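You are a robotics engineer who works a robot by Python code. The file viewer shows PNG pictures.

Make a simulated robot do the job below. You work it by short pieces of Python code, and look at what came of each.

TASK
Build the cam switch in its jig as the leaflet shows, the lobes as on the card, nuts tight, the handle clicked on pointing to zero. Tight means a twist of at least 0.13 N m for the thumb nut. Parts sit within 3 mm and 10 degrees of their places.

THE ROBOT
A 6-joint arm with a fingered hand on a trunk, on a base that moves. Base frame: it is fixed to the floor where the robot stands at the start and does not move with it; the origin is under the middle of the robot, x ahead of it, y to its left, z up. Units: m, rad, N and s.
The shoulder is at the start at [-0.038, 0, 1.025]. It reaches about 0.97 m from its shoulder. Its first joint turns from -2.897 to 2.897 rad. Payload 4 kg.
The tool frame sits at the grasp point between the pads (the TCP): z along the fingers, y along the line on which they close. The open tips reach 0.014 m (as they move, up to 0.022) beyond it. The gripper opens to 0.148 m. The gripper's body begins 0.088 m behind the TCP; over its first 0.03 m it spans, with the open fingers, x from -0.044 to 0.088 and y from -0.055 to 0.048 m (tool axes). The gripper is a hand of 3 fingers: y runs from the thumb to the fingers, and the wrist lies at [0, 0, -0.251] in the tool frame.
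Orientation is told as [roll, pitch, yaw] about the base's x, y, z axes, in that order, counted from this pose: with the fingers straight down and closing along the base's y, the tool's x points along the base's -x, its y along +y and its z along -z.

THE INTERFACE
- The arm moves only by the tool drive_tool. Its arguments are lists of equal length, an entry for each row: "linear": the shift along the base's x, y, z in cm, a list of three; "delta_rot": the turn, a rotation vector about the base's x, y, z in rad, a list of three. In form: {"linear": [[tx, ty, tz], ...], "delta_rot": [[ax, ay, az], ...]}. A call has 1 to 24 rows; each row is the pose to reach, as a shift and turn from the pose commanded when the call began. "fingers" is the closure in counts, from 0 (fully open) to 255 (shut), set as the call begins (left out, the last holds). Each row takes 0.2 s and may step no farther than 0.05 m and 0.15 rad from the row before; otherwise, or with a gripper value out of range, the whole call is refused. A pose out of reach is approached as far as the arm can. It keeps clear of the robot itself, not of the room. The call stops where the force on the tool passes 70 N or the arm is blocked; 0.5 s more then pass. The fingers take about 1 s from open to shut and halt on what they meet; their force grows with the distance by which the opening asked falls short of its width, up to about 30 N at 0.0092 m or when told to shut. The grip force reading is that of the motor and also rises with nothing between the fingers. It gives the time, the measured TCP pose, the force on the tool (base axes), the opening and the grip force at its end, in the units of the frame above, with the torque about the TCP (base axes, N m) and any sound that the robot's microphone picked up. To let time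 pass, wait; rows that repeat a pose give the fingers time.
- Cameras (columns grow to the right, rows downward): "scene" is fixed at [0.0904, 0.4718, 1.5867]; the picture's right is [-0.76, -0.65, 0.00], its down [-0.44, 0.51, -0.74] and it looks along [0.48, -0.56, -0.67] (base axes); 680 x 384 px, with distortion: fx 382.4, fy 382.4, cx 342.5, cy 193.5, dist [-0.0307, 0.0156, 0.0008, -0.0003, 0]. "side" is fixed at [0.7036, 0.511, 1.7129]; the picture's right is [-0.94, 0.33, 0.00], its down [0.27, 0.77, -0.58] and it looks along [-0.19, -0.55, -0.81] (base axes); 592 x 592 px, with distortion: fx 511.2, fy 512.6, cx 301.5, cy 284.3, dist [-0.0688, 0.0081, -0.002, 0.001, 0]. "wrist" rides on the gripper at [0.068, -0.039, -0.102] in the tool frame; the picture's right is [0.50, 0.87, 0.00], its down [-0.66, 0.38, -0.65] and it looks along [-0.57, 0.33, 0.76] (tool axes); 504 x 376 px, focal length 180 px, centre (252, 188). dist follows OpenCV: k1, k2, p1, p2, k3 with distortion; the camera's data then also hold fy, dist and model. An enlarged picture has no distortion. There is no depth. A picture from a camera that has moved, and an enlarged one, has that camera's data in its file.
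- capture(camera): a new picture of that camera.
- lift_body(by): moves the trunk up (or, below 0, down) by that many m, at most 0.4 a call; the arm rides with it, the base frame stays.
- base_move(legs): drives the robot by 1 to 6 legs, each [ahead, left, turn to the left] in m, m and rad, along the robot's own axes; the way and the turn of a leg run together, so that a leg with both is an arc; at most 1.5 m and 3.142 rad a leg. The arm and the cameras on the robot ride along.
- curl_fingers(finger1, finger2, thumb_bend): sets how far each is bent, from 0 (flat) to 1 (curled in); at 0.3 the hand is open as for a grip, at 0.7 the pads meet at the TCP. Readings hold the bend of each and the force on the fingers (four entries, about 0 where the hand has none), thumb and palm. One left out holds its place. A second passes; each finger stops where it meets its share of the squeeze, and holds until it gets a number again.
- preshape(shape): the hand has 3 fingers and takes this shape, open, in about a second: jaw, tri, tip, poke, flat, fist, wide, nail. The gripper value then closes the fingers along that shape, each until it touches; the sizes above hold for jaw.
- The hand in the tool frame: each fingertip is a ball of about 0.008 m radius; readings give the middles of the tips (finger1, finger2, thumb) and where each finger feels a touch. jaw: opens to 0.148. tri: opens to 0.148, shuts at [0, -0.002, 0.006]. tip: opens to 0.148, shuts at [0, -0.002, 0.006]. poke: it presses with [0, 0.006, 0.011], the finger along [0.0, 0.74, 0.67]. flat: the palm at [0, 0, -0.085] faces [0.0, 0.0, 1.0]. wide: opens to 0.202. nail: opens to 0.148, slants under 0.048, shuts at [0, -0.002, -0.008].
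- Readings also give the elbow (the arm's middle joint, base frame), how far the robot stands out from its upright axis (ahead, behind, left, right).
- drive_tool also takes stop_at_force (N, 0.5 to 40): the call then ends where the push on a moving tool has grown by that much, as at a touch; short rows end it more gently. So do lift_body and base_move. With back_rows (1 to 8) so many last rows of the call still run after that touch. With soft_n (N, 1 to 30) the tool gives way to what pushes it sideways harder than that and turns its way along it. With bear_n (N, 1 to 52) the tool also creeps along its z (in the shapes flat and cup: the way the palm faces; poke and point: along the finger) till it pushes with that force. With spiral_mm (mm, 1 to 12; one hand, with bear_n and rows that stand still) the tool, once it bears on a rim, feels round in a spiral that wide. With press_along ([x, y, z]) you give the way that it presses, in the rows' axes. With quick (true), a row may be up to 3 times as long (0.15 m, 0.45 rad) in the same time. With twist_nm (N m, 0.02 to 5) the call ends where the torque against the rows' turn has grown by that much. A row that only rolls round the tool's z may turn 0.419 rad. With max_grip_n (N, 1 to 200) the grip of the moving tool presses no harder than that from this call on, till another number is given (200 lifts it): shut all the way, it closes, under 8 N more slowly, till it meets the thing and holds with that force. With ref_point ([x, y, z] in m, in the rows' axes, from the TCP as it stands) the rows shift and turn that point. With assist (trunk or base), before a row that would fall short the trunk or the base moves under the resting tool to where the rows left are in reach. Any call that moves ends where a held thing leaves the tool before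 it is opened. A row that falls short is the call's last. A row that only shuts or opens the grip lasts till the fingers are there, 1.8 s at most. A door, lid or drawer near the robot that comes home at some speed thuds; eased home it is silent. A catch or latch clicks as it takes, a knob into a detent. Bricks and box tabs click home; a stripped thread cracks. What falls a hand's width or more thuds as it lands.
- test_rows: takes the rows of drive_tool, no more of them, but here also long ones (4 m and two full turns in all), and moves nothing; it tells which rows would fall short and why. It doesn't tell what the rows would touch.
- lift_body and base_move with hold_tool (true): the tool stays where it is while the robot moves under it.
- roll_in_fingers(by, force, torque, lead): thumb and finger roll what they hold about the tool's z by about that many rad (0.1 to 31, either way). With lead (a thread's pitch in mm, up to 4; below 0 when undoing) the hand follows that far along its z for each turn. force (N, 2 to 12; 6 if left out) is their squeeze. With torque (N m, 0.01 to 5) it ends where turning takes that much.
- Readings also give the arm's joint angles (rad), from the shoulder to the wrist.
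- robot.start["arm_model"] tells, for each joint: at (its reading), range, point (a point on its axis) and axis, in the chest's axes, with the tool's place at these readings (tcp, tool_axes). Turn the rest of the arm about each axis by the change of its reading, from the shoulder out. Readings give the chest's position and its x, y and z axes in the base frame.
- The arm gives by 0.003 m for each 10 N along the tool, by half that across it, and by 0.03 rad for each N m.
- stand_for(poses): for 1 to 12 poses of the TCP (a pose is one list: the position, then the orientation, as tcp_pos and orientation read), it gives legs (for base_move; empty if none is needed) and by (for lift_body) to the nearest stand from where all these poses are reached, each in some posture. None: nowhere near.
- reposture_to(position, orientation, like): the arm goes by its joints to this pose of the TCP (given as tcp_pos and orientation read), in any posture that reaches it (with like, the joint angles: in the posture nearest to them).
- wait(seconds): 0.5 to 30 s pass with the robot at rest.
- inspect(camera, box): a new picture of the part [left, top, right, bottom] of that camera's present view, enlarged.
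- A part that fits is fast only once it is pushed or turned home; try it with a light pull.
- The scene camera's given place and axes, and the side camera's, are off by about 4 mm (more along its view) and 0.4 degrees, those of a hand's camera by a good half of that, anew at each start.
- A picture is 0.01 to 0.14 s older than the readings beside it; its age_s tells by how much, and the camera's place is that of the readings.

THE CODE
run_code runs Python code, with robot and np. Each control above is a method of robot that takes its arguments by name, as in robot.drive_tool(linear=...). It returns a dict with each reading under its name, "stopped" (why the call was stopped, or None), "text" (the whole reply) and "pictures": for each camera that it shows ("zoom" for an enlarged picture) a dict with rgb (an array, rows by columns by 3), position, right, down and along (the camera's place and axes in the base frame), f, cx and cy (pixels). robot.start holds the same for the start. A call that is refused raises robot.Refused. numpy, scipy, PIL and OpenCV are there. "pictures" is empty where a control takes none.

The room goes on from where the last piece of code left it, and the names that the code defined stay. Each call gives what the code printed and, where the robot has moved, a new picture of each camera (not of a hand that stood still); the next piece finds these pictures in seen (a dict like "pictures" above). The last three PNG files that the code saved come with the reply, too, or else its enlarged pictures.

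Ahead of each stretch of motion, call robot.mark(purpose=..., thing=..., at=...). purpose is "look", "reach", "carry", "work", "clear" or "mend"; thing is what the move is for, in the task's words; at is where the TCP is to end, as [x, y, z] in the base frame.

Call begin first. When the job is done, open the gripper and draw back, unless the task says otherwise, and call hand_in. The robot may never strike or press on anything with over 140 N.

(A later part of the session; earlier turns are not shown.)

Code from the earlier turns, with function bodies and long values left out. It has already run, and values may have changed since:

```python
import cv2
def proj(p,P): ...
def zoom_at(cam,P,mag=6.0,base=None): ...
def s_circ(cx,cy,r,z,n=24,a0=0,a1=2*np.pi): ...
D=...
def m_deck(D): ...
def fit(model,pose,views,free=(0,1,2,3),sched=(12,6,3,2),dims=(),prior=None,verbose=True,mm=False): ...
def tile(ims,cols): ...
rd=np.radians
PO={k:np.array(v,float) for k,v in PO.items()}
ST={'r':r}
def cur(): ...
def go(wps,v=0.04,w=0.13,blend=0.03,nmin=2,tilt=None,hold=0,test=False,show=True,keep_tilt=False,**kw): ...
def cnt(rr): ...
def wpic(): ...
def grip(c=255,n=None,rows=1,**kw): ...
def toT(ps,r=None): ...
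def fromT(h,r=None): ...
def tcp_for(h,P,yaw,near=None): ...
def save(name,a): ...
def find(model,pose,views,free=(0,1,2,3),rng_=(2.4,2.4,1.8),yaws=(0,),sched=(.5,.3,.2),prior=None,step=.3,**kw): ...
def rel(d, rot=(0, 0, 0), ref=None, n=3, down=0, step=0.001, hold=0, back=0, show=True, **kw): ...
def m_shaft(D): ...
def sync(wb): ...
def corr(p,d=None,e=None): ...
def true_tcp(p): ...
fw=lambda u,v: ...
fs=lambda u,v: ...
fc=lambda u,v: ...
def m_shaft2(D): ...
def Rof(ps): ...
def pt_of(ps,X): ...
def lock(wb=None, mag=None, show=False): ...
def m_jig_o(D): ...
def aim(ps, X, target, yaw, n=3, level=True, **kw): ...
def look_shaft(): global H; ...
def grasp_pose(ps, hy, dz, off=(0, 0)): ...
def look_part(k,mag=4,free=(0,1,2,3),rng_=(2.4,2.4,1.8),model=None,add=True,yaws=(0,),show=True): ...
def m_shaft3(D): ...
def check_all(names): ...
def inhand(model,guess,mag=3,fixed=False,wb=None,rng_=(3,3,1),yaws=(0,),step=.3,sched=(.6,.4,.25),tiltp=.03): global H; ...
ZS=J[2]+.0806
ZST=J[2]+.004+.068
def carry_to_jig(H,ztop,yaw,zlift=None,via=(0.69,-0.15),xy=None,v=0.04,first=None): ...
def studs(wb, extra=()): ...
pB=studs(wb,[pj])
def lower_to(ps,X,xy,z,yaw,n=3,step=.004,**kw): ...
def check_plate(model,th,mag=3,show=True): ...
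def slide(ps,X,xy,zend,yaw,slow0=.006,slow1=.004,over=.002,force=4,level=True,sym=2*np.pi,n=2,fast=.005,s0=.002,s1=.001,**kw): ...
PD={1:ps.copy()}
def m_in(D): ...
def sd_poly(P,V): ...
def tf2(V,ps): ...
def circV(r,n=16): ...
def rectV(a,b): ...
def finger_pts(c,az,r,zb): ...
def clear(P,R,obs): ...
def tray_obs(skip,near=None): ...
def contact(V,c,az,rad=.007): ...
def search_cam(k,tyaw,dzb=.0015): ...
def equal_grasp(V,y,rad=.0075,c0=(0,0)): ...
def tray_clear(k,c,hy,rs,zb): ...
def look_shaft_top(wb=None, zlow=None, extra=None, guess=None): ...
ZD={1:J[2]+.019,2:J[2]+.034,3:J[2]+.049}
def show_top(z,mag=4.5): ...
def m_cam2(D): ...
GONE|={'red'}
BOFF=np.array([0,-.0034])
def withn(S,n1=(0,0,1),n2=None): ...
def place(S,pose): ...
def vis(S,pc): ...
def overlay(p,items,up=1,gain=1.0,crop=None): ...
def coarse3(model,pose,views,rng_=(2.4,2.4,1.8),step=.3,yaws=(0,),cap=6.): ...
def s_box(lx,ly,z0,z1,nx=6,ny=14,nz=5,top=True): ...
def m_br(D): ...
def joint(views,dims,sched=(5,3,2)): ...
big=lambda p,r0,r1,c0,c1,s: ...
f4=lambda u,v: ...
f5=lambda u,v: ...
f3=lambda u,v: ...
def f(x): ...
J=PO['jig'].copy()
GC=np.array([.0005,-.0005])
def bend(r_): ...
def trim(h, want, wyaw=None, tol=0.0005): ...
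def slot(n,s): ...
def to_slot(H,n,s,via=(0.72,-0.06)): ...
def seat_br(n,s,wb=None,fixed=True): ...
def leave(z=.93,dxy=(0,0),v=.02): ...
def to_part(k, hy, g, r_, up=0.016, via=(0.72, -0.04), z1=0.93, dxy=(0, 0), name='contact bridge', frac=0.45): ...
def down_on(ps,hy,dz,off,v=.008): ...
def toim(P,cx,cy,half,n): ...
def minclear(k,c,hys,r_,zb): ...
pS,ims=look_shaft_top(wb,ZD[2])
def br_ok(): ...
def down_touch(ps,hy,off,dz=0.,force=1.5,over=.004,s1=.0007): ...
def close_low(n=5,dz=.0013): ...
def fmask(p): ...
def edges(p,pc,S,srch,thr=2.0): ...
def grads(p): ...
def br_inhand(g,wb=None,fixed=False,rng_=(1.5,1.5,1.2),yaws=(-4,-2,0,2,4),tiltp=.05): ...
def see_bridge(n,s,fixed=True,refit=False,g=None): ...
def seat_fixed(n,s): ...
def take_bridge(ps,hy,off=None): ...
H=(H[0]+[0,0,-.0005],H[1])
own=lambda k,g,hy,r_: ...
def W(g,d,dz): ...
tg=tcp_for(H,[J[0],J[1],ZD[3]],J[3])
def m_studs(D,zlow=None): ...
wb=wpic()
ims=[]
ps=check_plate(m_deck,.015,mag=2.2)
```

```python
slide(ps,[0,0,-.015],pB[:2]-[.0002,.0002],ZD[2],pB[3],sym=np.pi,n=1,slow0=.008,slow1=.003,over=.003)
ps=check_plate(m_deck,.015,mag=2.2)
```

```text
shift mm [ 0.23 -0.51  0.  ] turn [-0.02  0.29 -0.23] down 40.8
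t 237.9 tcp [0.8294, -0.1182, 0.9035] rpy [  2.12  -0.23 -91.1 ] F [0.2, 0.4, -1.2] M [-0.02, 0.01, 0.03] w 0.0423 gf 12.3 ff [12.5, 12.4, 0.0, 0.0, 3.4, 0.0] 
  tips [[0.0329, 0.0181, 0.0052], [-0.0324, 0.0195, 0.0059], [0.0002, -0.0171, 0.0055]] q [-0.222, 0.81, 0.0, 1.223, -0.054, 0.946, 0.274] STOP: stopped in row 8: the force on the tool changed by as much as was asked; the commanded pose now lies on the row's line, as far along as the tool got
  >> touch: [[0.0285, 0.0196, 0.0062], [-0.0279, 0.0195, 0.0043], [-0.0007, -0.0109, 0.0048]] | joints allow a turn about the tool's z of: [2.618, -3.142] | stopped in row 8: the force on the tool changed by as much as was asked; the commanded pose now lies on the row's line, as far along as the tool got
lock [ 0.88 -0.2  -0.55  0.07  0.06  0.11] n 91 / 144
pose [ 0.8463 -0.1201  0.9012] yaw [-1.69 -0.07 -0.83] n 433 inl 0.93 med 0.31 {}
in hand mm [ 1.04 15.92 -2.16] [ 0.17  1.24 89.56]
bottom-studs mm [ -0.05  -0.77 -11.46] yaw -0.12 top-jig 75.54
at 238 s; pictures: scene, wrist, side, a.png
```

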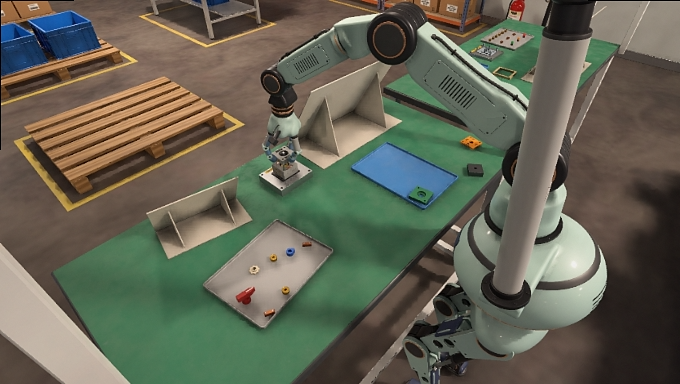

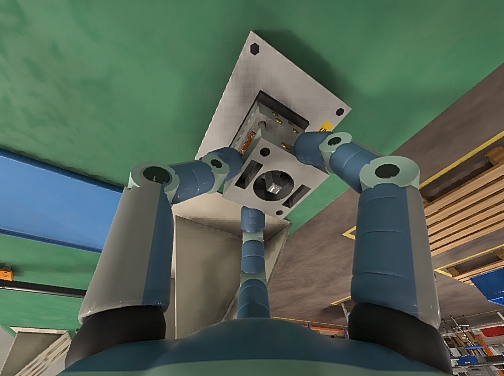

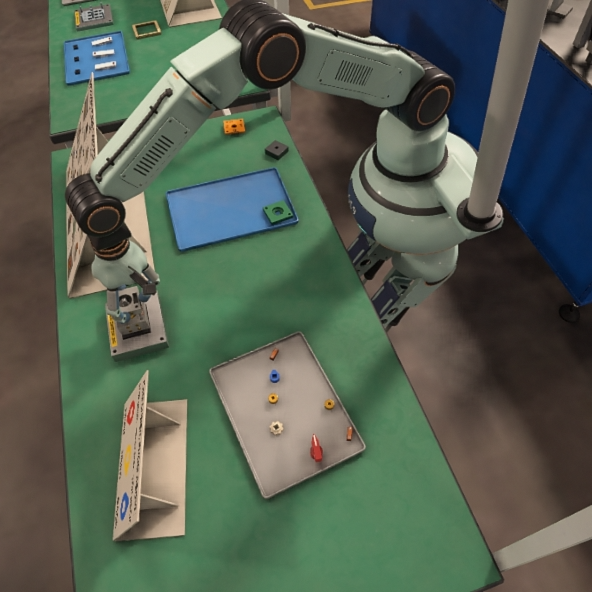

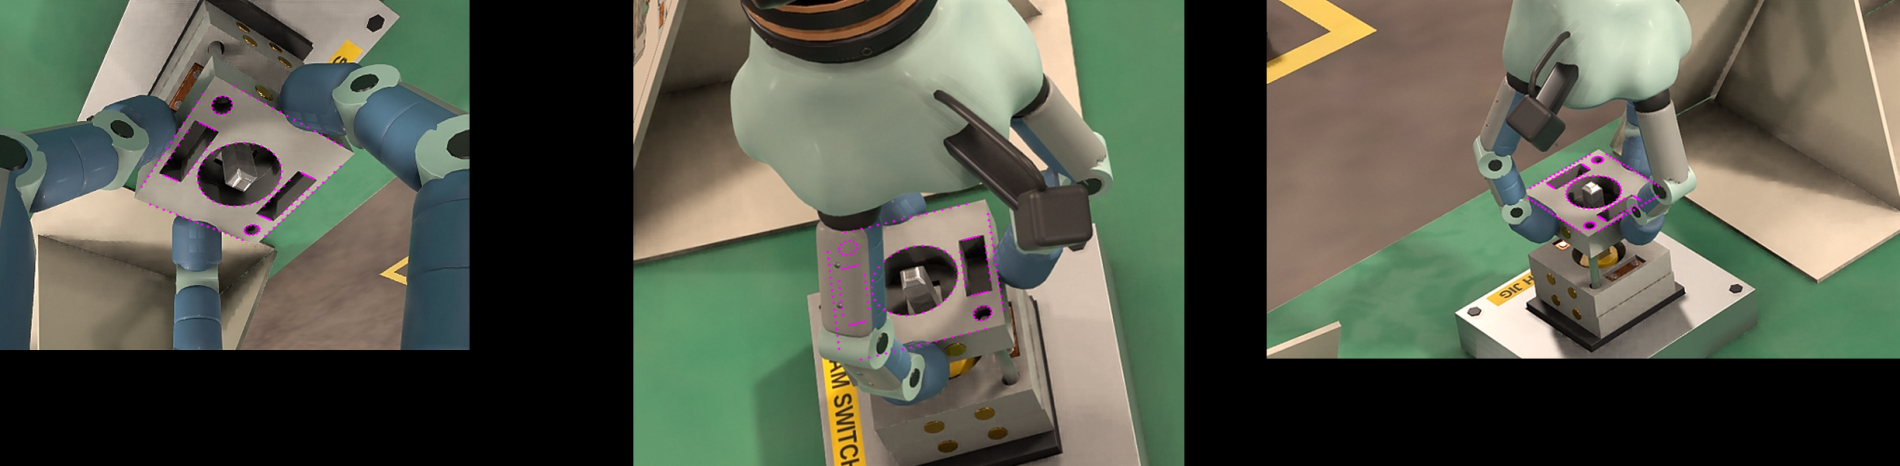

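```python
slide(ps,[0,0,-.015],pB[:2],ZD[2],pB[3],sym=np.pi,n=1,slow0=.002,slow1=.003,over=.003,force=5)
ps=check_plate(m_deck,.015,mag=2.2)
```

```text
shift mm [0.05 0.77 0.  ] turn [0.07 0.83 0.12] down 26.5
t 241.2 tcp [0.8284, -0.1165, 0.8761] rpy [  0.86  -0.23 -91.21] F [0.1, 0.4, 1.6] M [0.0, -0.04, 0.01] w 0.0422 gf 11.6 ff [12.7, 13.2, 0.0, 0.0, 2.8, 0.0] 
  tips [[0.0333, 0.0188, 0.0053], [-0.0329, 0.0184, 0.0051], [0.0002, -0.0171, 0.0055]] q [-0.22, 0.866, 0.0, 1.194, -0.045, 0.939, 0.269] STOP: stopped in row 13: the force on the tool changed by as much as was asked; the commanded pose now lies on the row's line, as far along as the tool got
  >> touch: [[0.0281, 0.0194, 0.0046], [-0.0282, 0.0191, 0.0051], [0.0, -0.011, 0.0048]] | joints allow a turn about the tool's z of: [2.618, -3.142] | stopped in row 13: the force on the tool changed by as much as was asked; the commanded pose now lies on the row's line, as far along as the tool got
lock [ 0.7  -0.3   0.3  -0.14  0.02 -0.59] n 81 / 144
pose [ 0.847 -0.119  0.875] yaw [-1.24 -0.2  -0.12] n 405 inl 0.89 med 0.42 {}
in hand mm [ 0.91 16.19 -2.23] [ 0.11  0.77 89.92]
bottom-studs mm [  0.49   0.31 -37.67] yaw 0.33 top-jig 49.33
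at 241 s; pictures: scene, wrist, side, a.png
```

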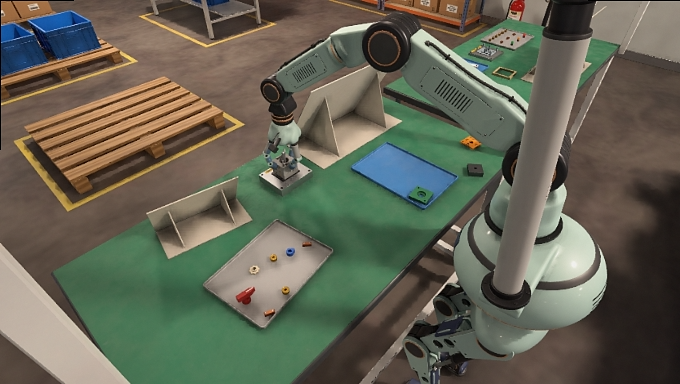

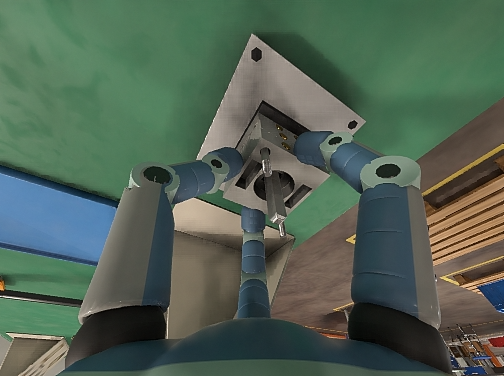

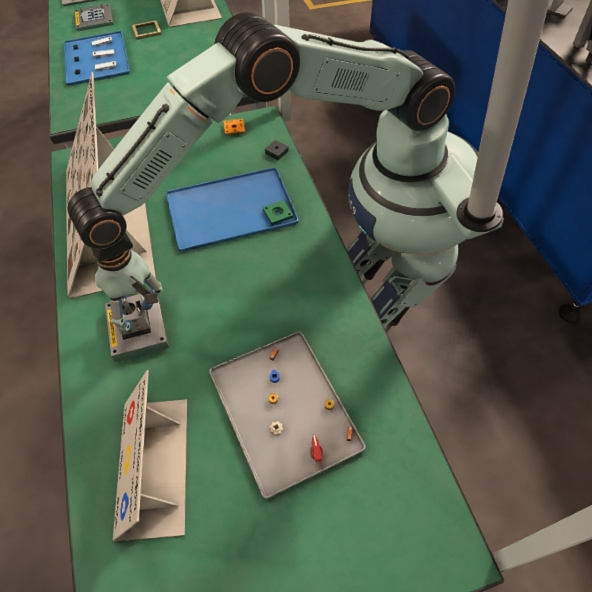

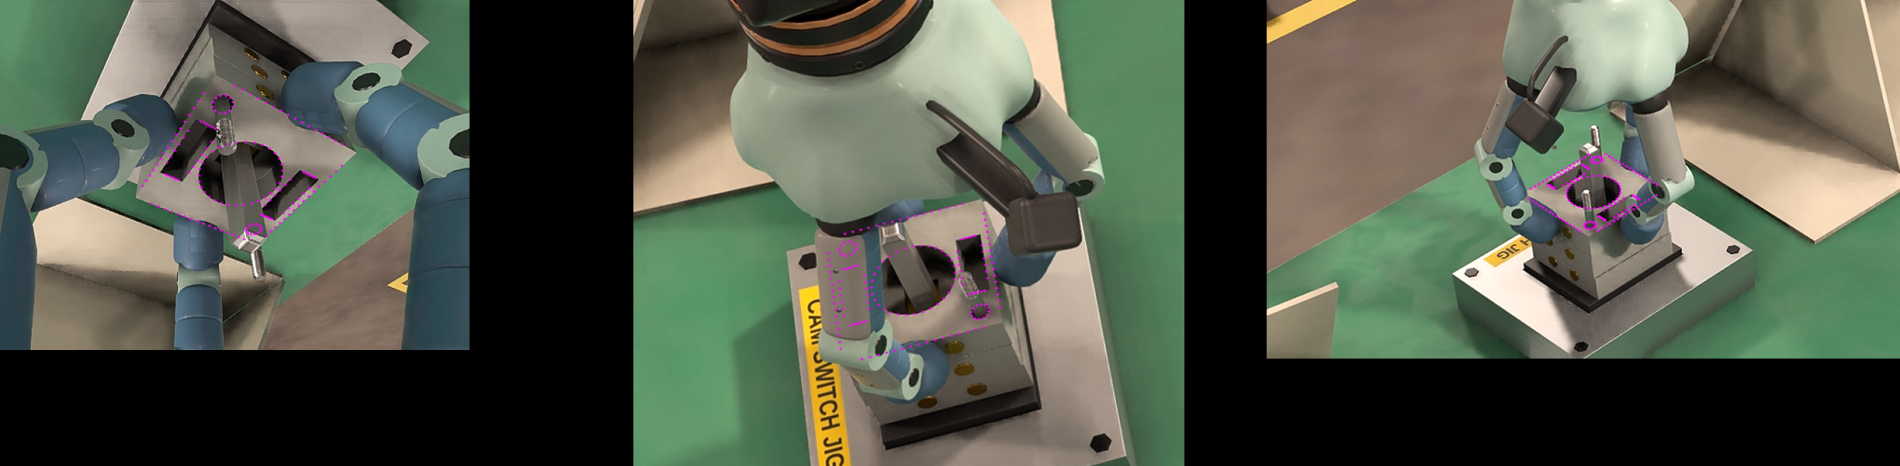

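```python
robot.mark(purpose='clear',thing='third deck',at=[0.829,-0.117,0.93])
grip(cnt(.046))
wb,pj=lock();vs=[zoom_at('wrist',ps[:3],2.5,wb),zoom_at('side',ps[:3]),zoom_at('scene',ps[:3])]
PD[3]=fit(m_deck,ps[:4],vs,sched=(.8,.5,.3),mm=True);print((PD[3]-J)*1e3)
check_all(['blue','nut1','br1','br6'])
v=zoom_at('side',PO['blue'][:3]);pb=fit(m_cam2,PO['blue'],[v],free=(0,1,3),sched=(4,2));save('a.png',overlay(v,[place(m_cam2(D),pb)],2,1.3))
for hy in (25,28,31.5,35,38):
    print(hy,[(float(a),b) for a,b in tray_clear('blue',PO['blue'][:2],rd(hy),[.0205]*3,.8138)])
```

```text
t 242.4 tcp [0.8283, -0.1165, 0.8757] rpy [  0.74  -0.23 -91.21] F [-1.1, -1.1, 0.0] M [0.02, -0.02, 0.04] w 0.076 gf 0.0 ff [0.0, 0.0, 0.1, 0.0, 0.0, 0.1] 
  tips [[0.0405, 0.0246, 0.0052], [-0.0394, 0.0225, 0.0065], [0.0, -0.0454, 0.0067]] q [-0.22, 0.867, 0.0, 1.194, -0.045, 0.939, 0.269] STOP: None
  >> mean force: [0.16, -0.05, 1.13] | joints allow a turn about the tool's z of: [2.618, -3.142]
lock [ 0.72 -0.35  0.1   0.03 -0.12 -1.39] n 97 / 144
pose [ 0.8467 -0.1189  0.8751] yaw [-1.33] n 411 inl 0.94 med 0.45 {}
[ 0.46750997  0.25314875 49.40197189  4.04125611]
blue [-0.1  0. ] 0.7 match 0.97 | nut1 [0. 0.] 0.0 match 0.77 | br1 [-0.1 -0.1] -0.0 match 0.49 | br6 [-0.  -0.2] 0.1 match 0.38 | 
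pose [0.6118 0.0851 0.815 ] yaw [-102.82] n 76 inl 0.91 med 0.35 {}
25 [(30.6, 'br1'), (-0.3, 'nut1'), (13.1, 'br1')]
28 [(29.5, 'br1'), (-1.1, 'nut1'), (14.6, 'br1')]
31.5 [(28.3, 'br1'), (-1.6, 'nut1'), (16.2, 'br1')]
35 [(27.0, 'br1'), (-2.0, 'nut1'), (17.8, 'br1')]
38 [(25.9, 'br1'), (-2.2, 'nut1'), (19.2, 'br1')]
at 242 s; pictures: scene, wrist, side, a.png
```

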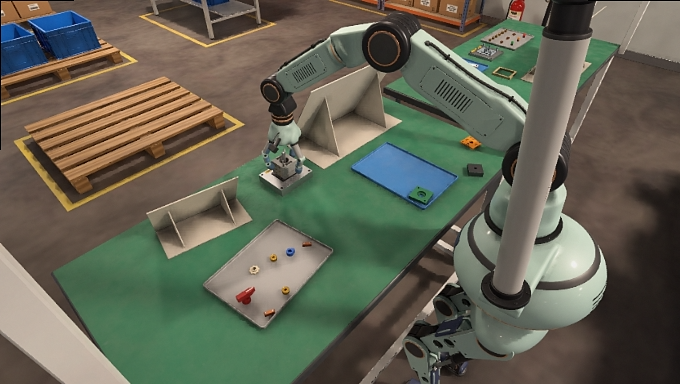

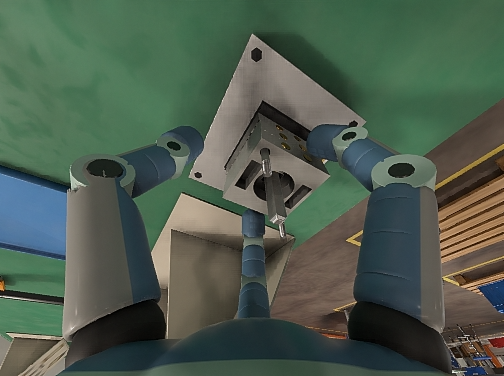

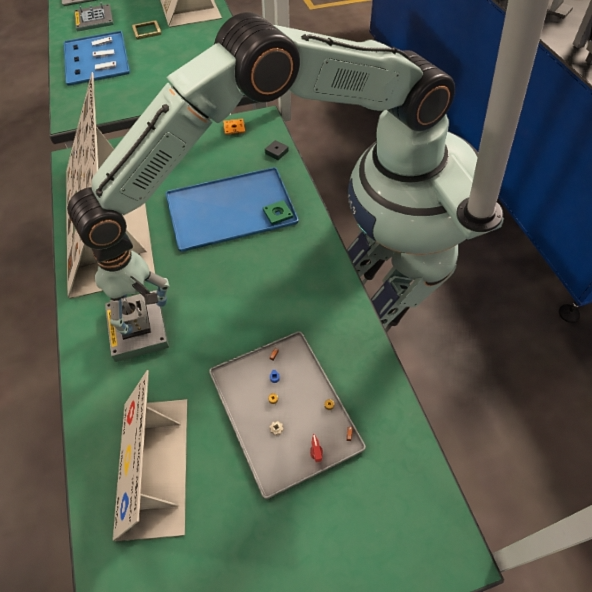

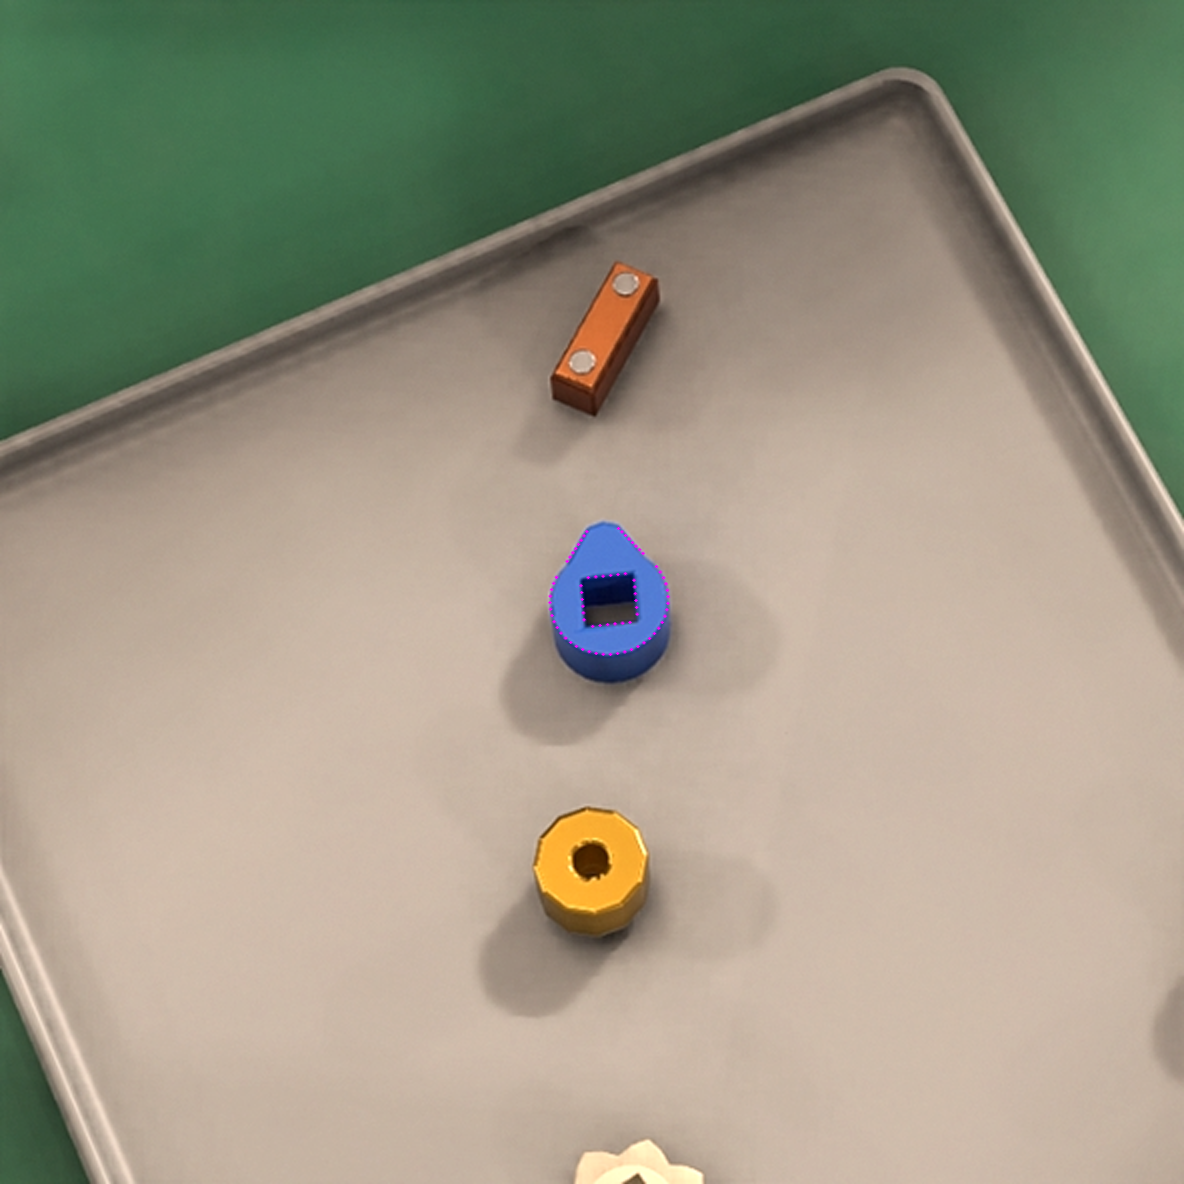

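```python
PO['blue'][3]=pb[3]
offC=np.array([.0011,.00065])+GC
hy=rd(29.5);g=grasp_pose(PO['blue'],hy,.0007,offC)
print(tray_clear('blue',grasp_pose(PO['blue'],hy,.0007,offC-GC)[:2],hy,[.020]*3,g[2]-.006))
to_part('blue',hy,g,.020,up=.015,via=(0.72,-0.04),name='blue cam')
ps,v=look_part('blue',4.5,model=m_cam2,yaws=(-3,0,3))
```

```text
[(np.float64(28.0), 'br1'), (np.float64(0.0), 'nut1'), (np.float64(14.3), 'br1')]
t 247.7 tcp [0.6102, 0.0843, 0.8356] rpy [-0.11  0.06 29.62] F [0.4, 1.3, -0.6] M [0.02, 0.05, -0.01] w 0.0243 gf 0.0 ff [0.1, 0.0, 0.1, 0.0, 0.0, 0.1] 
  tips [[0.0175, 0.0105, 0.0056], [-0.017, 0.0103, 0.0047], [0.0003, -0.0202, 0.0062]] q [-0.691, 0.731, 0.0, 1.696, -0.15, 0.616, -1.274] STOP: None
  >> joints allow a turn about the tool's z of: [4.189, -1.745]
pose [0.6121 0.0846 0.8153] yaw [-102.45] n 75 inl 0.87 med 0.5 {}
blue seen - stored mm [ 0.26 -0.51  0.23] tcp(pic) [0.611  0.0834 0.8376]
at 248 s; pictures: scene, wrist, side, a.png
```

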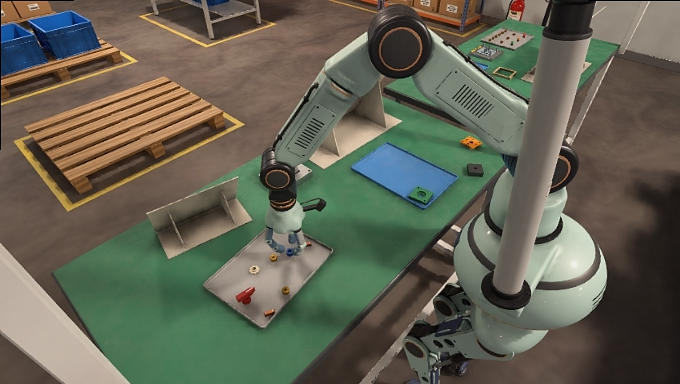

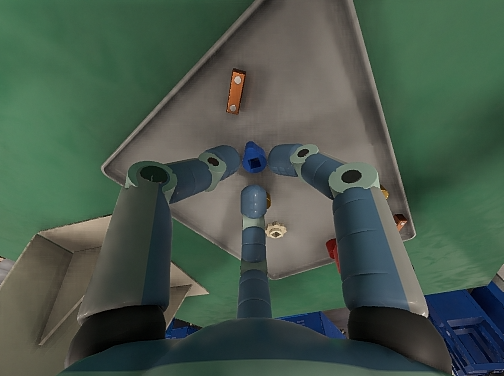

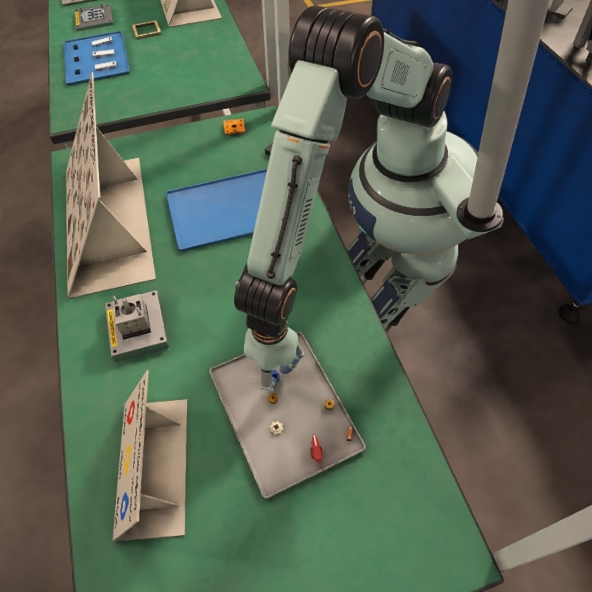

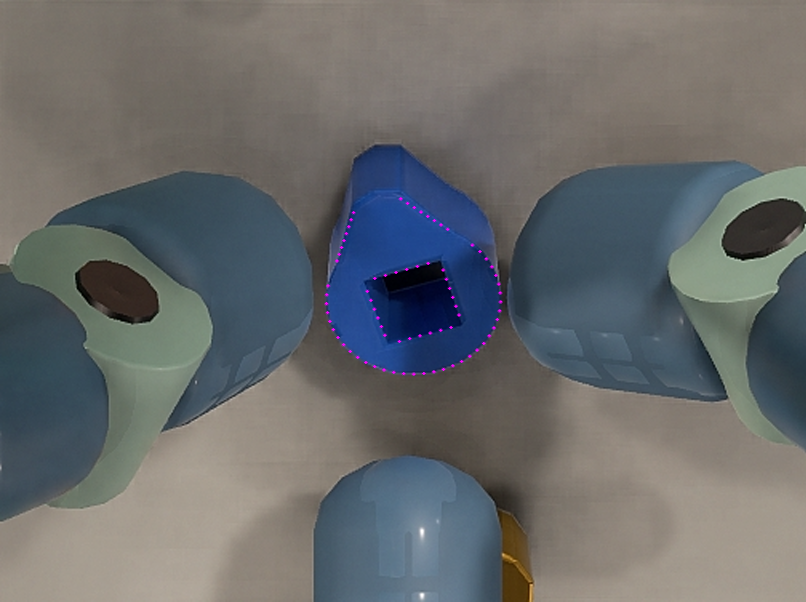

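```python
g=grasp_pose(ps,hy,.0008,offC);p,o=cur()
go([[g[0],g[1],p[2]-(p[2]-g[2])*.45,hy],g],v=.005,blend=.003,stop_at_force=2.5)
wb=wpic();sync(wb)
p2,vs=inhand(m_cam2,ps,5,wb=wb,rng_=(2.1,2.1,1.8),yaws=(-4,0,4),sched=(.5,.3,.2),tiltp=.01)
save('a.png',overlay(vs[0],[place(m_cam2(D),p2)],1.6,1.3))
if H[0][2]>-.0062 and not ST['r']['stopped']:
    grip(255,6);wb=wpic();sync(wb)
    g0=fromT((np.array([0.0003,-.0003,H[0][2]+.0005]),H[1]),true_tcp(wb));vs=[zoom_at('wrist',g0[:3],5,wb)]
    p3=find(m_cam2,g0,vs,free=(0,1,3),rng_=(2.1,2.1,.01),yaws=(-6,-3,0,3,6));H=toT(p3,true_tcp(wb));print(H[0],np.degrees(H[1].as_euler('xyz')))
    save('b.png',overlay(vs[0],[place(m_cam2(D),p3)],1.6,1.3))
```

```text
t 249.1 tcp [0.6111, 0.0841, 0.8195] rpy [-0.11  0.06 29.45] F [-0.3, 0.1, -0.1] M [0.04, -0.04, 0.0] w 0.0243 gf 0.0 ff [0.1, 0.1, 0.0, 0.0, 0.0, 0.0] 
  tips [[0.0175, 0.0105, 0.0056], [-0.017, 0.0103, 0.0047], [0.0003, -0.0202, 0.0062]] q [-0.688, 0.764, 0.0, 1.693, -0.155, 0.588, -1.269] STOP: None
  >> joints allow a turn about the tool's z of: [4.189, -1.745]
pose [0.6119 0.0853 0.8158] yaw [-1.034e+02 -8.000e-02  1.000e-02] n 74 inl 0.93 med 0.33 {}
in hand mm [ 1.44  0.63 -4.95] [-4.0000e-02 -3.0000e-02 -1.3284e+02]
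t 250.1 tcp [0.6108, 0.084, 0.819] rpy [-0.11  0.06 29.45] F [0.0, -0.4, 1.4] M [0.02, -0.01, -0.02] w 0.0167 gf 6.2 ff [5.8, 4.7, 0.0, 0.1, 4.7, 0.0] 
  tips [[0.0128, 0.0069, 0.0057], [-0.0131, 0.008, 0.0055], [0.0002, -0.0157, 0.0044]] q [-0.688, 0.766, 0.0, 1.691, -0.155, 0.586, -1.271] STOP: None
  >> mean force: [-0.22, -0.36, 0.96] | touch: [[0.008, 0.0041, 0.0071], [-0.0087, 0.0044, 0.0064], [0.0002, -0.0102, 0.005]] | joints allow a turn about the tool's z of: [4.189, -1.745]
pose [0.6121 0.0838 0.8158] yaw [-1.0626e+02 -7.0000e-02  5.0000e-02] n 61 inl 0.87 med 0.59 {}
[ 0.00109224 -0.00075411 -0.00444697] [-4.29549056e-02 -3.04560377e-02 -1.35701182e+02]
at 250 s; pictures: scene, wrist, side, a.png, b.png
```

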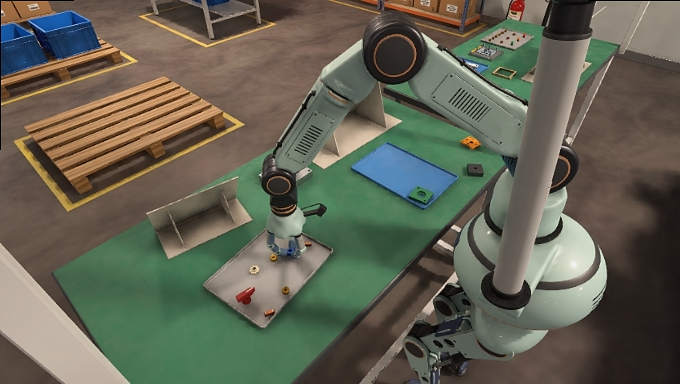

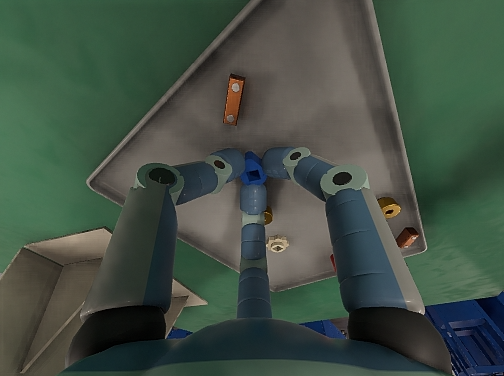

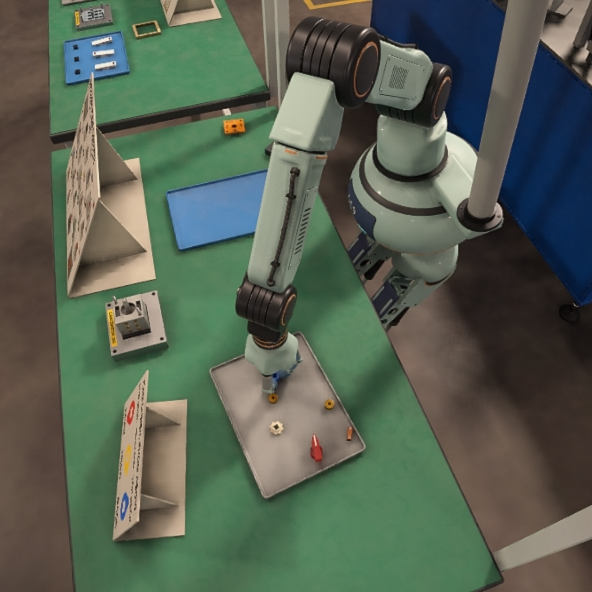

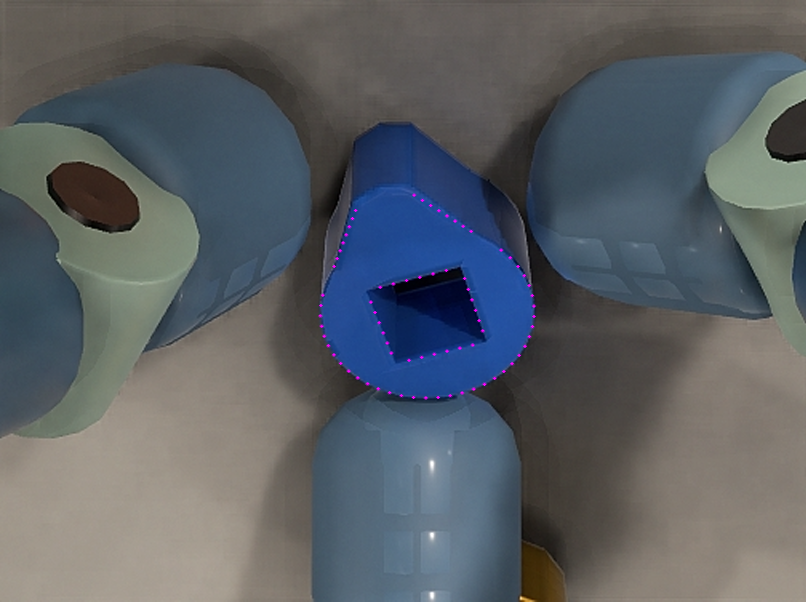

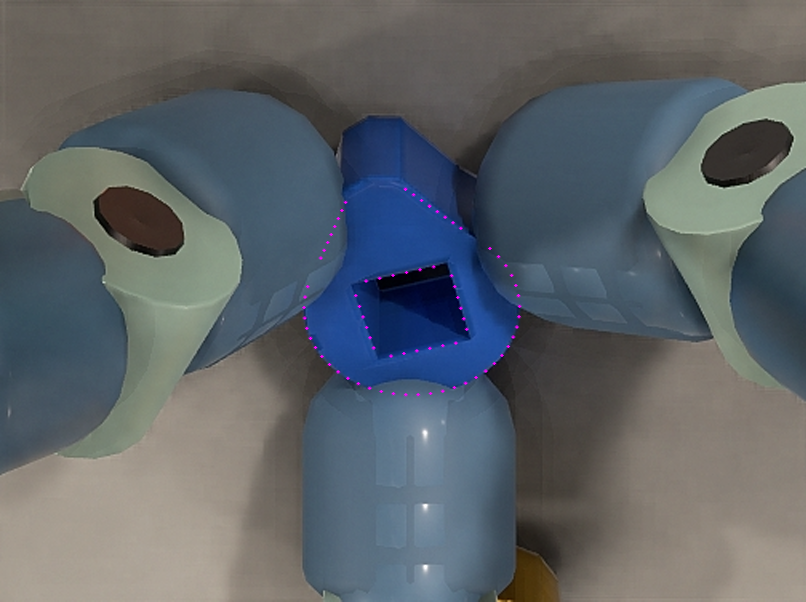

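```python
GONE.add('blue')
tg=tcp_for(H,[J[0],J[1],ZD[3]],J[3]+np.pi);print(np.degrees(tg[3]));robot.mark(purpose='carry',thing='blue cam onto the shaft, lobe back',at=[float(x) for x in tg[:3]])
carry_to_jig(H,ZS+.011+.006,J[3]+np.pi,via=(0.74,-0.06),zlift=.939)
def see_cam(model,zlow,th=.011):
    global ps,pS
    wb,pj=lock()
    ps,vs=inhand(model,fromT(H),5,fixed=True,wb=wb,rng_=(2.1,2.1,2.1),yaws=(-3,0,3),sched=(.5,.3,.2),tiltp=.03)
    save('a.png',tile([overlay(vs[0],[place(model(D),ps)],1.5,1.6)]+[overlay(p,[place(model(D),ps)],2,1.4,564) for p in vs[1:]],3))
    pS,ims=look_shaft_top(wb,zlow);save('b.png',tile(ims,3))
    print('bottom - shaft top',((pt_of(ps,[0,0,-th])-pS[:3])*1e3).round(2),np.degrees(ps[3]-pS[3]).round(1))
see_cam(m_cam2,ZD[3])
```

```text
-45.8563383986251
t 253.3 tcp [0.8442, -0.118, 0.927] rpy [  0.34  -0.23 -46.18] F [0.4, 0.7, 0.0] M [0.0, -0.01, -0.06] w 0.0167 gf 6.1 ff [5.2, 4.5, 0.1, 0.0, 4.8, 0.0] 
  tips [[0.0128, 0.0069, 0.0057], [-0.0128, 0.0084, 0.0051], [0.0002, -0.0157, 0.0044]] q [-0.213, 0.845, 0.0, 1.077, -0.031, 1.082, -0.538] STOP: None
  >> touch: [[0.0077, 0.0038, 0.0055], [-0.0085, 0.0035, 0.0054], [0.0003, -0.0101, 0.0049]] | joints allow a turn about the tool's z of: [3.491, -2.443]
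lock [-0.51 -0.87  0.07 -0.08  0.07  1.85] n 100 / 144
pose [ 0.8455 -0.1188  0.923 ] yaw [176.49  -0.33  -0.53] n 148 inl 0.82 med 0.72 {}
in hand mm [ 0.9  -0.81 -4.08] [ 4.7000e-01  7.0000e-02 -1.3742e+02]
shaft top - jig mm [ 0.06 -0.17] yaw 0.41
bottom - shaft top [-0.72  0.47  5.68] 177.6
at 253 s; pictures: scene, wrist, side, a.png, b.png
```

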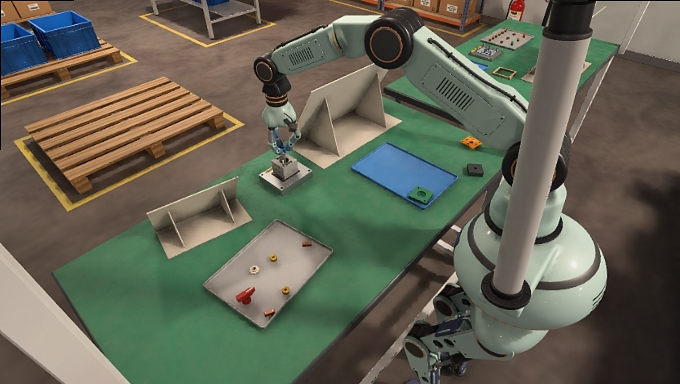

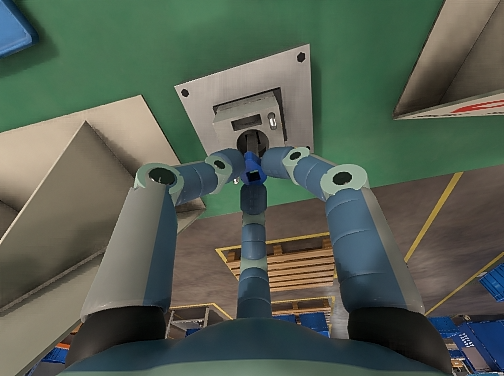

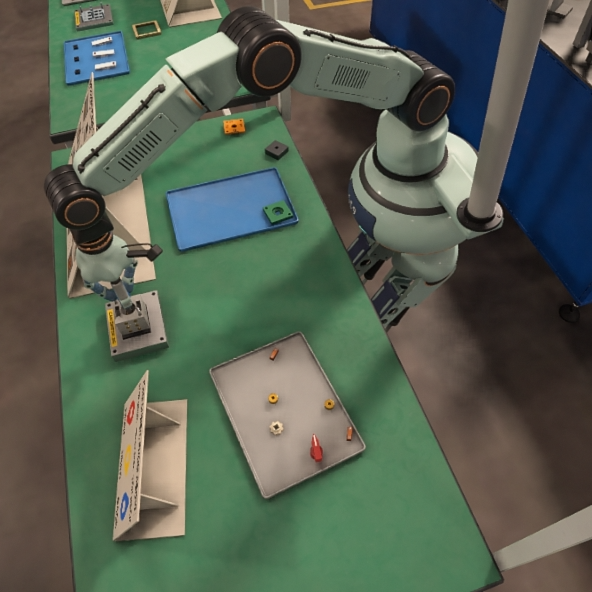

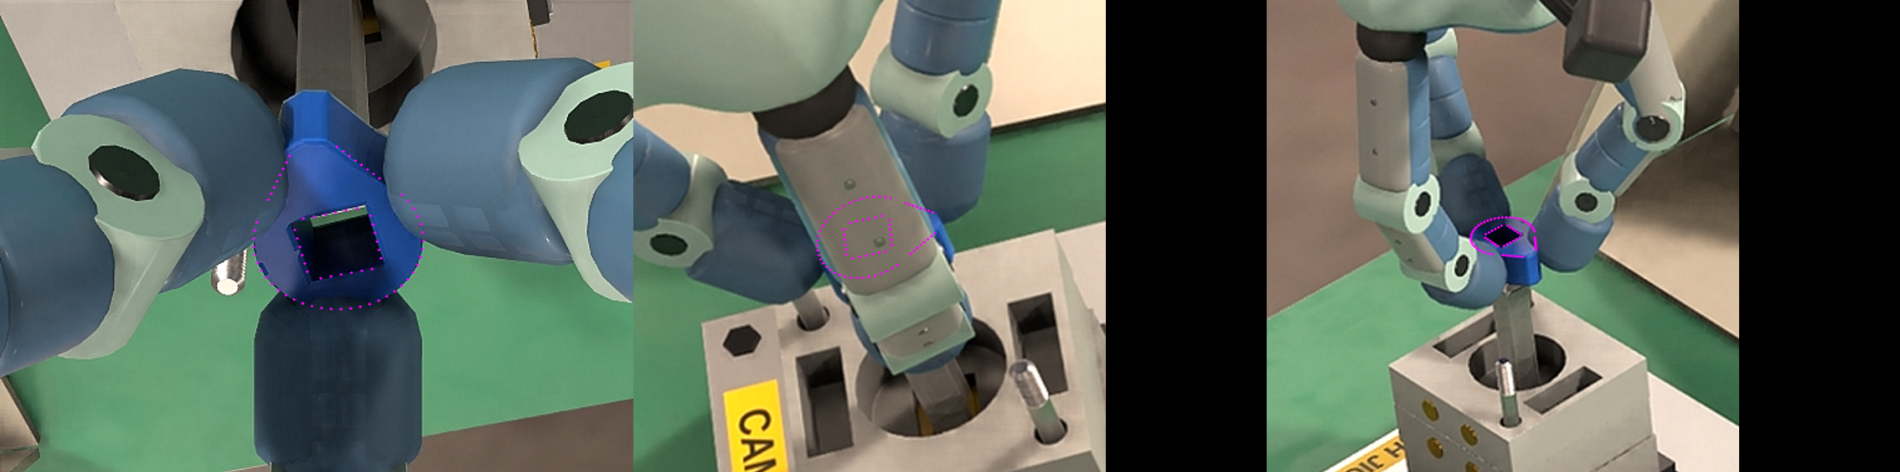

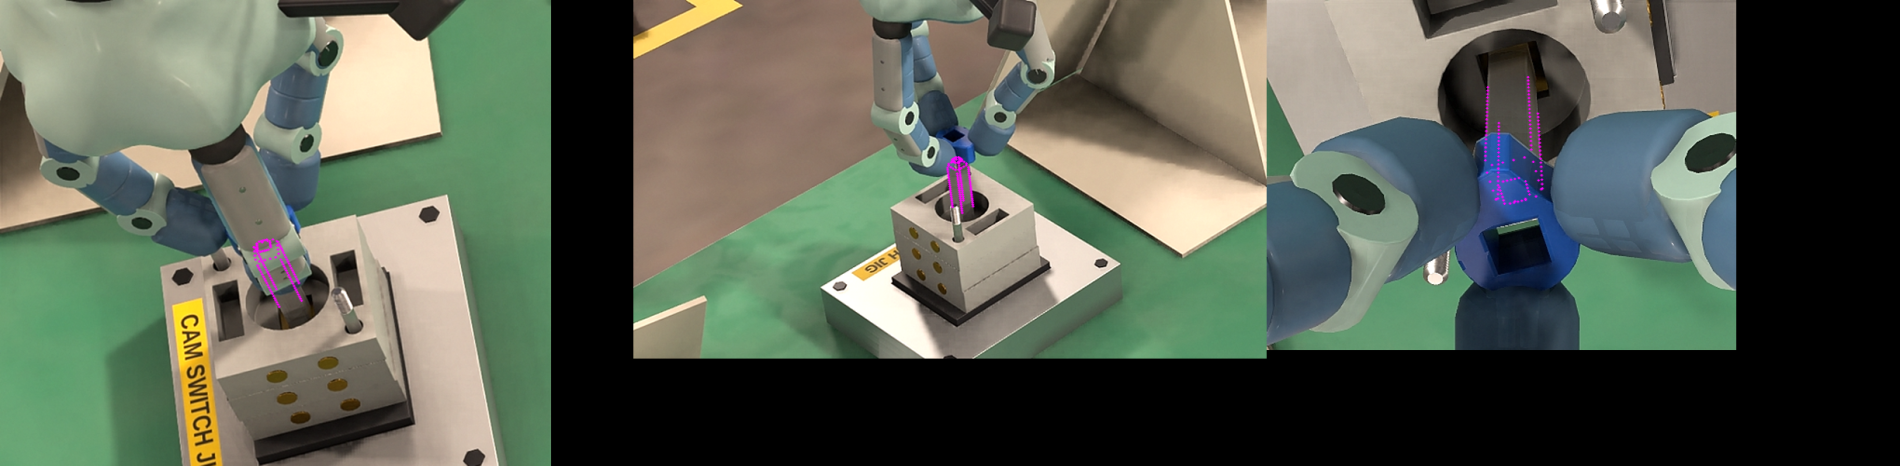

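```python
slide(ps,[0,0,-.011],pS[:2],ZD[3]-.001,J[3]+rd(.3),slow0=.010,force=3,sym=np.pi/2,slow1=.003,over=.0005)
vs=show_top(ZD[3])
```

```text
shift mm [ 0.72 -0.47  0.  ] turn [0.32 0.53 2.26] down 38.3
t 257.4 tcp [0.846, -0.118, 0.8899] rpy [  0.17   0.52 -43.83] F [-0.7, -0.2, 0.6] M [0.01, 0.04, -0.03] w 0.0171 gf 6.2 ff [5.0, 5.2, 0.0, 0.1, 6.1, 0.0] 
  tips [[0.0128, 0.0069, 0.0057], [-0.013, 0.0064, 0.0049], [0.0002, -0.0157, 0.0044]] q [-0.208, 0.908, 0.0, 1.063, -0.023, 1.044, -0.585] STOP: stopped in row 17: the force on the tool changed by as much as was asked; the commanded pose now lies on the row's line, as far along as the tool got
  >> touch: [[0.0089, 0.0043, 0.0061], [-0.0089, 0.0043, 0.0043], [-0.0001, -0.0099, 0.006]] | joints allow a turn about the tool's z of: [3.491, -2.269] | stopped in row 17: the force on the tool changed by as much as was asked; the commanded pose now lies on the row's line, as far along as the tool got
at 257 s; pictures: scene, wrist, side, a.png
```

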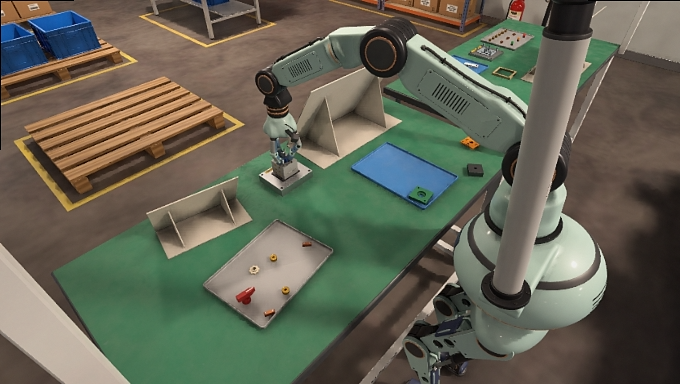

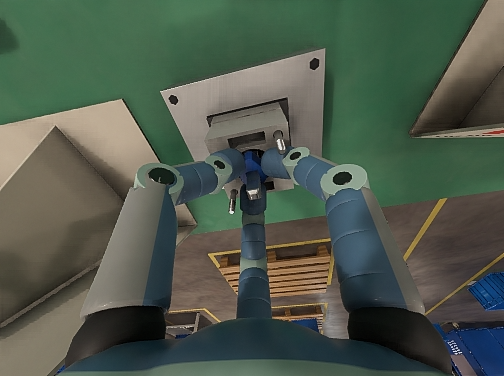

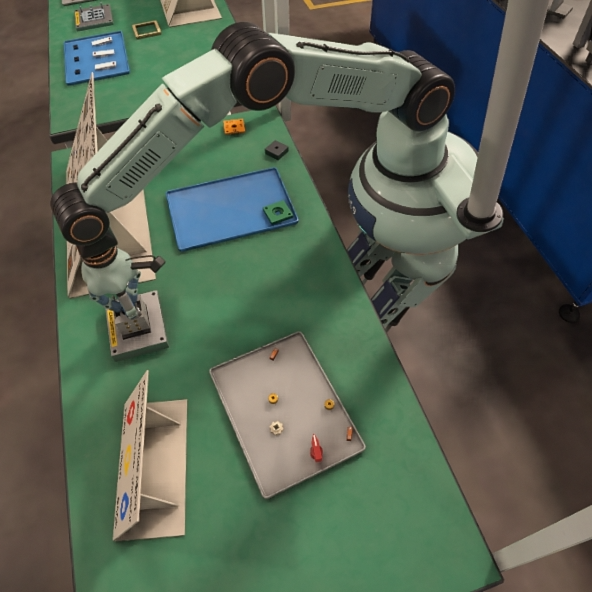

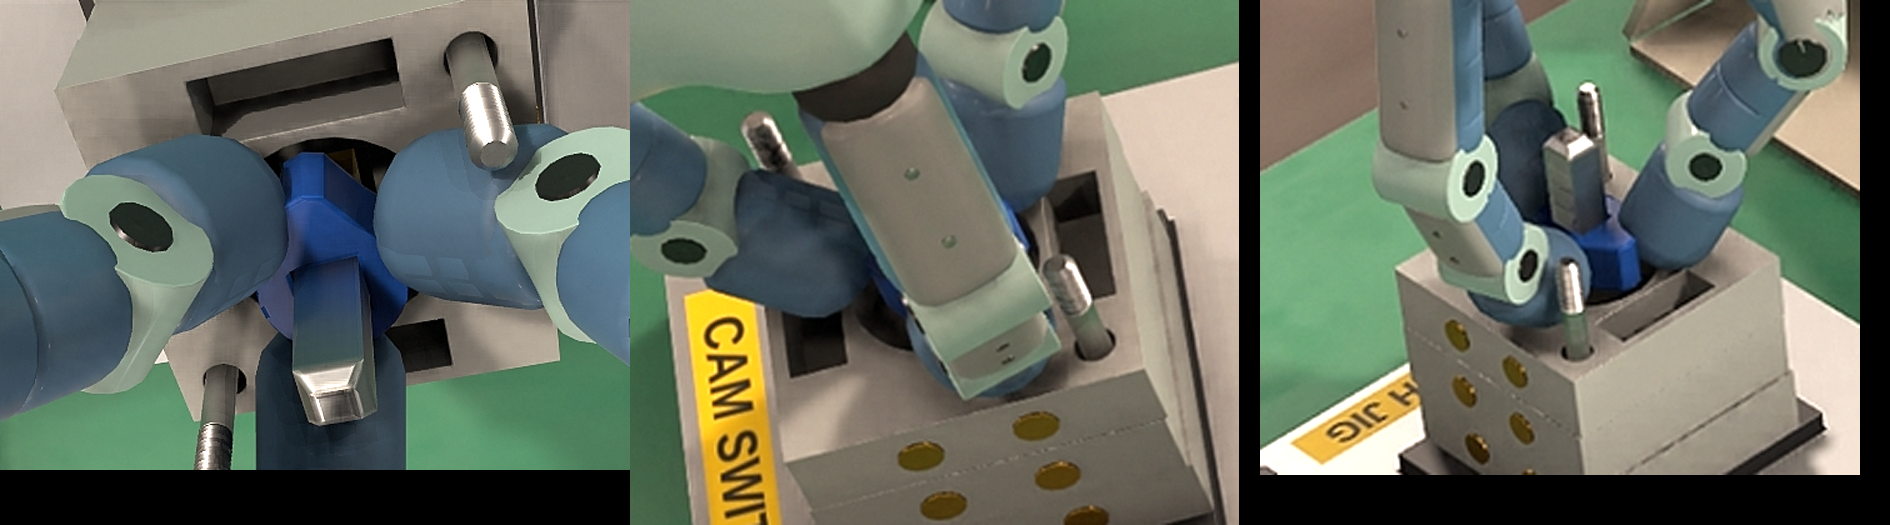

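```python
robot.mark(purpose='clear',thing='blue cam',at=[0.846,-0.118,0.93])
rel([0,0,.002],n=2,hold=1,fingers=cnt(.0215))
wb,pj=lock()
g0=np.r_[J[:2],ZD[3],J[3]+np.pi]
vs=[zoom_at('wrist',g0[:3],5,wb),zoom_at('side',g0[:3]),zoom_at('scene',g0[:3])]
pc=find(m_cam2,g0,vs,rng_=(.9,.9,2.4));print('cam - seat',((pc-g0)[:3]*1e3).round(2),np.degrees(pc[3]-g0[3]).round(1))
save('a.png',tile([overlay(vs[0],[place(m_cam2(D),pc)],1.5,1.6)]+[overlay(p,[place(m_cam2(D),pc)],2,1.4,564) for p in vs[1:]],3))
check_all(['br1','br6','star','nut1','nut2','green'])
for k in ('br1','br6'):
  for a in (90,-90):
    hy=PO[k][3]+rd(a);g=grasp_pose(PO[k],hy,.0006,BOFF);print(k,round(np.degrees(hy)),[(float(a),b) for a,b in tray_clear(k,g[:2],hy,[.0195]*3,g[2]-.006)])
```

```text
t 258.5 tcp [0.8447, -0.1171, 0.8909] rpy [  0.29   0.52 -43.83] F [-1.0, 0.6, -0.2] M [0.0, 0.04, 0.0] w 0.0266 gf 0.1 ff [0.0, 0.1, 0.1, 0.0, 0.0, 0.0] 
  tips [[0.0175, 0.0099, 0.0057], [-0.0185, 0.0094, 0.006], [-0.0003, -0.0214, 0.0056]] q [-0.208, 0.906, 0.0, 1.063, -0.023, 1.045, -0.585] STOP: None
  >> joints allow a turn about the tool's z of: [3.491, -2.269]
lock [ 0.25 -0.41 -0.44  0.01  0.18 -0.21] n 92 / 144
pose [ 0.8465 -0.1195  0.8743] yaw [177.82] n 139 inl 0.75 med 0.95 {}
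cam - seat [ 0.2  -0.34 -0.38] -0.6
br1 [-0.1 -0.1] 0.0 match 0.49 | br6 [-0.1 -0.2] -0.0 match 0.38 | star [-0.  0.] 0.1 match 1.00 | nut1 [0. 0.] 0.0 match 0.77 | nut2 [ 0.1 -0. ] 0.0 match 0.83 | green [-0.1  0.1] 0.0 match 0.99 | 
br1 46 [(12.6, 'rim'), (35.9, 'rim'), (-1.0, 'rim')]
br1 -134 [(14.6, 'rim'), (-7.4, 'rim'), (27.2, 'rim')]
br6 63 [(-4.1, 'rim'), (-0.5, 'rim'), (14.7, 'handle')]
br6 -117 [(14.9, 'handle'), (5.2, 'rim'), (-7.7, 'rim')]
at 258 s; pictures: scene, wrist, side, a.png
```

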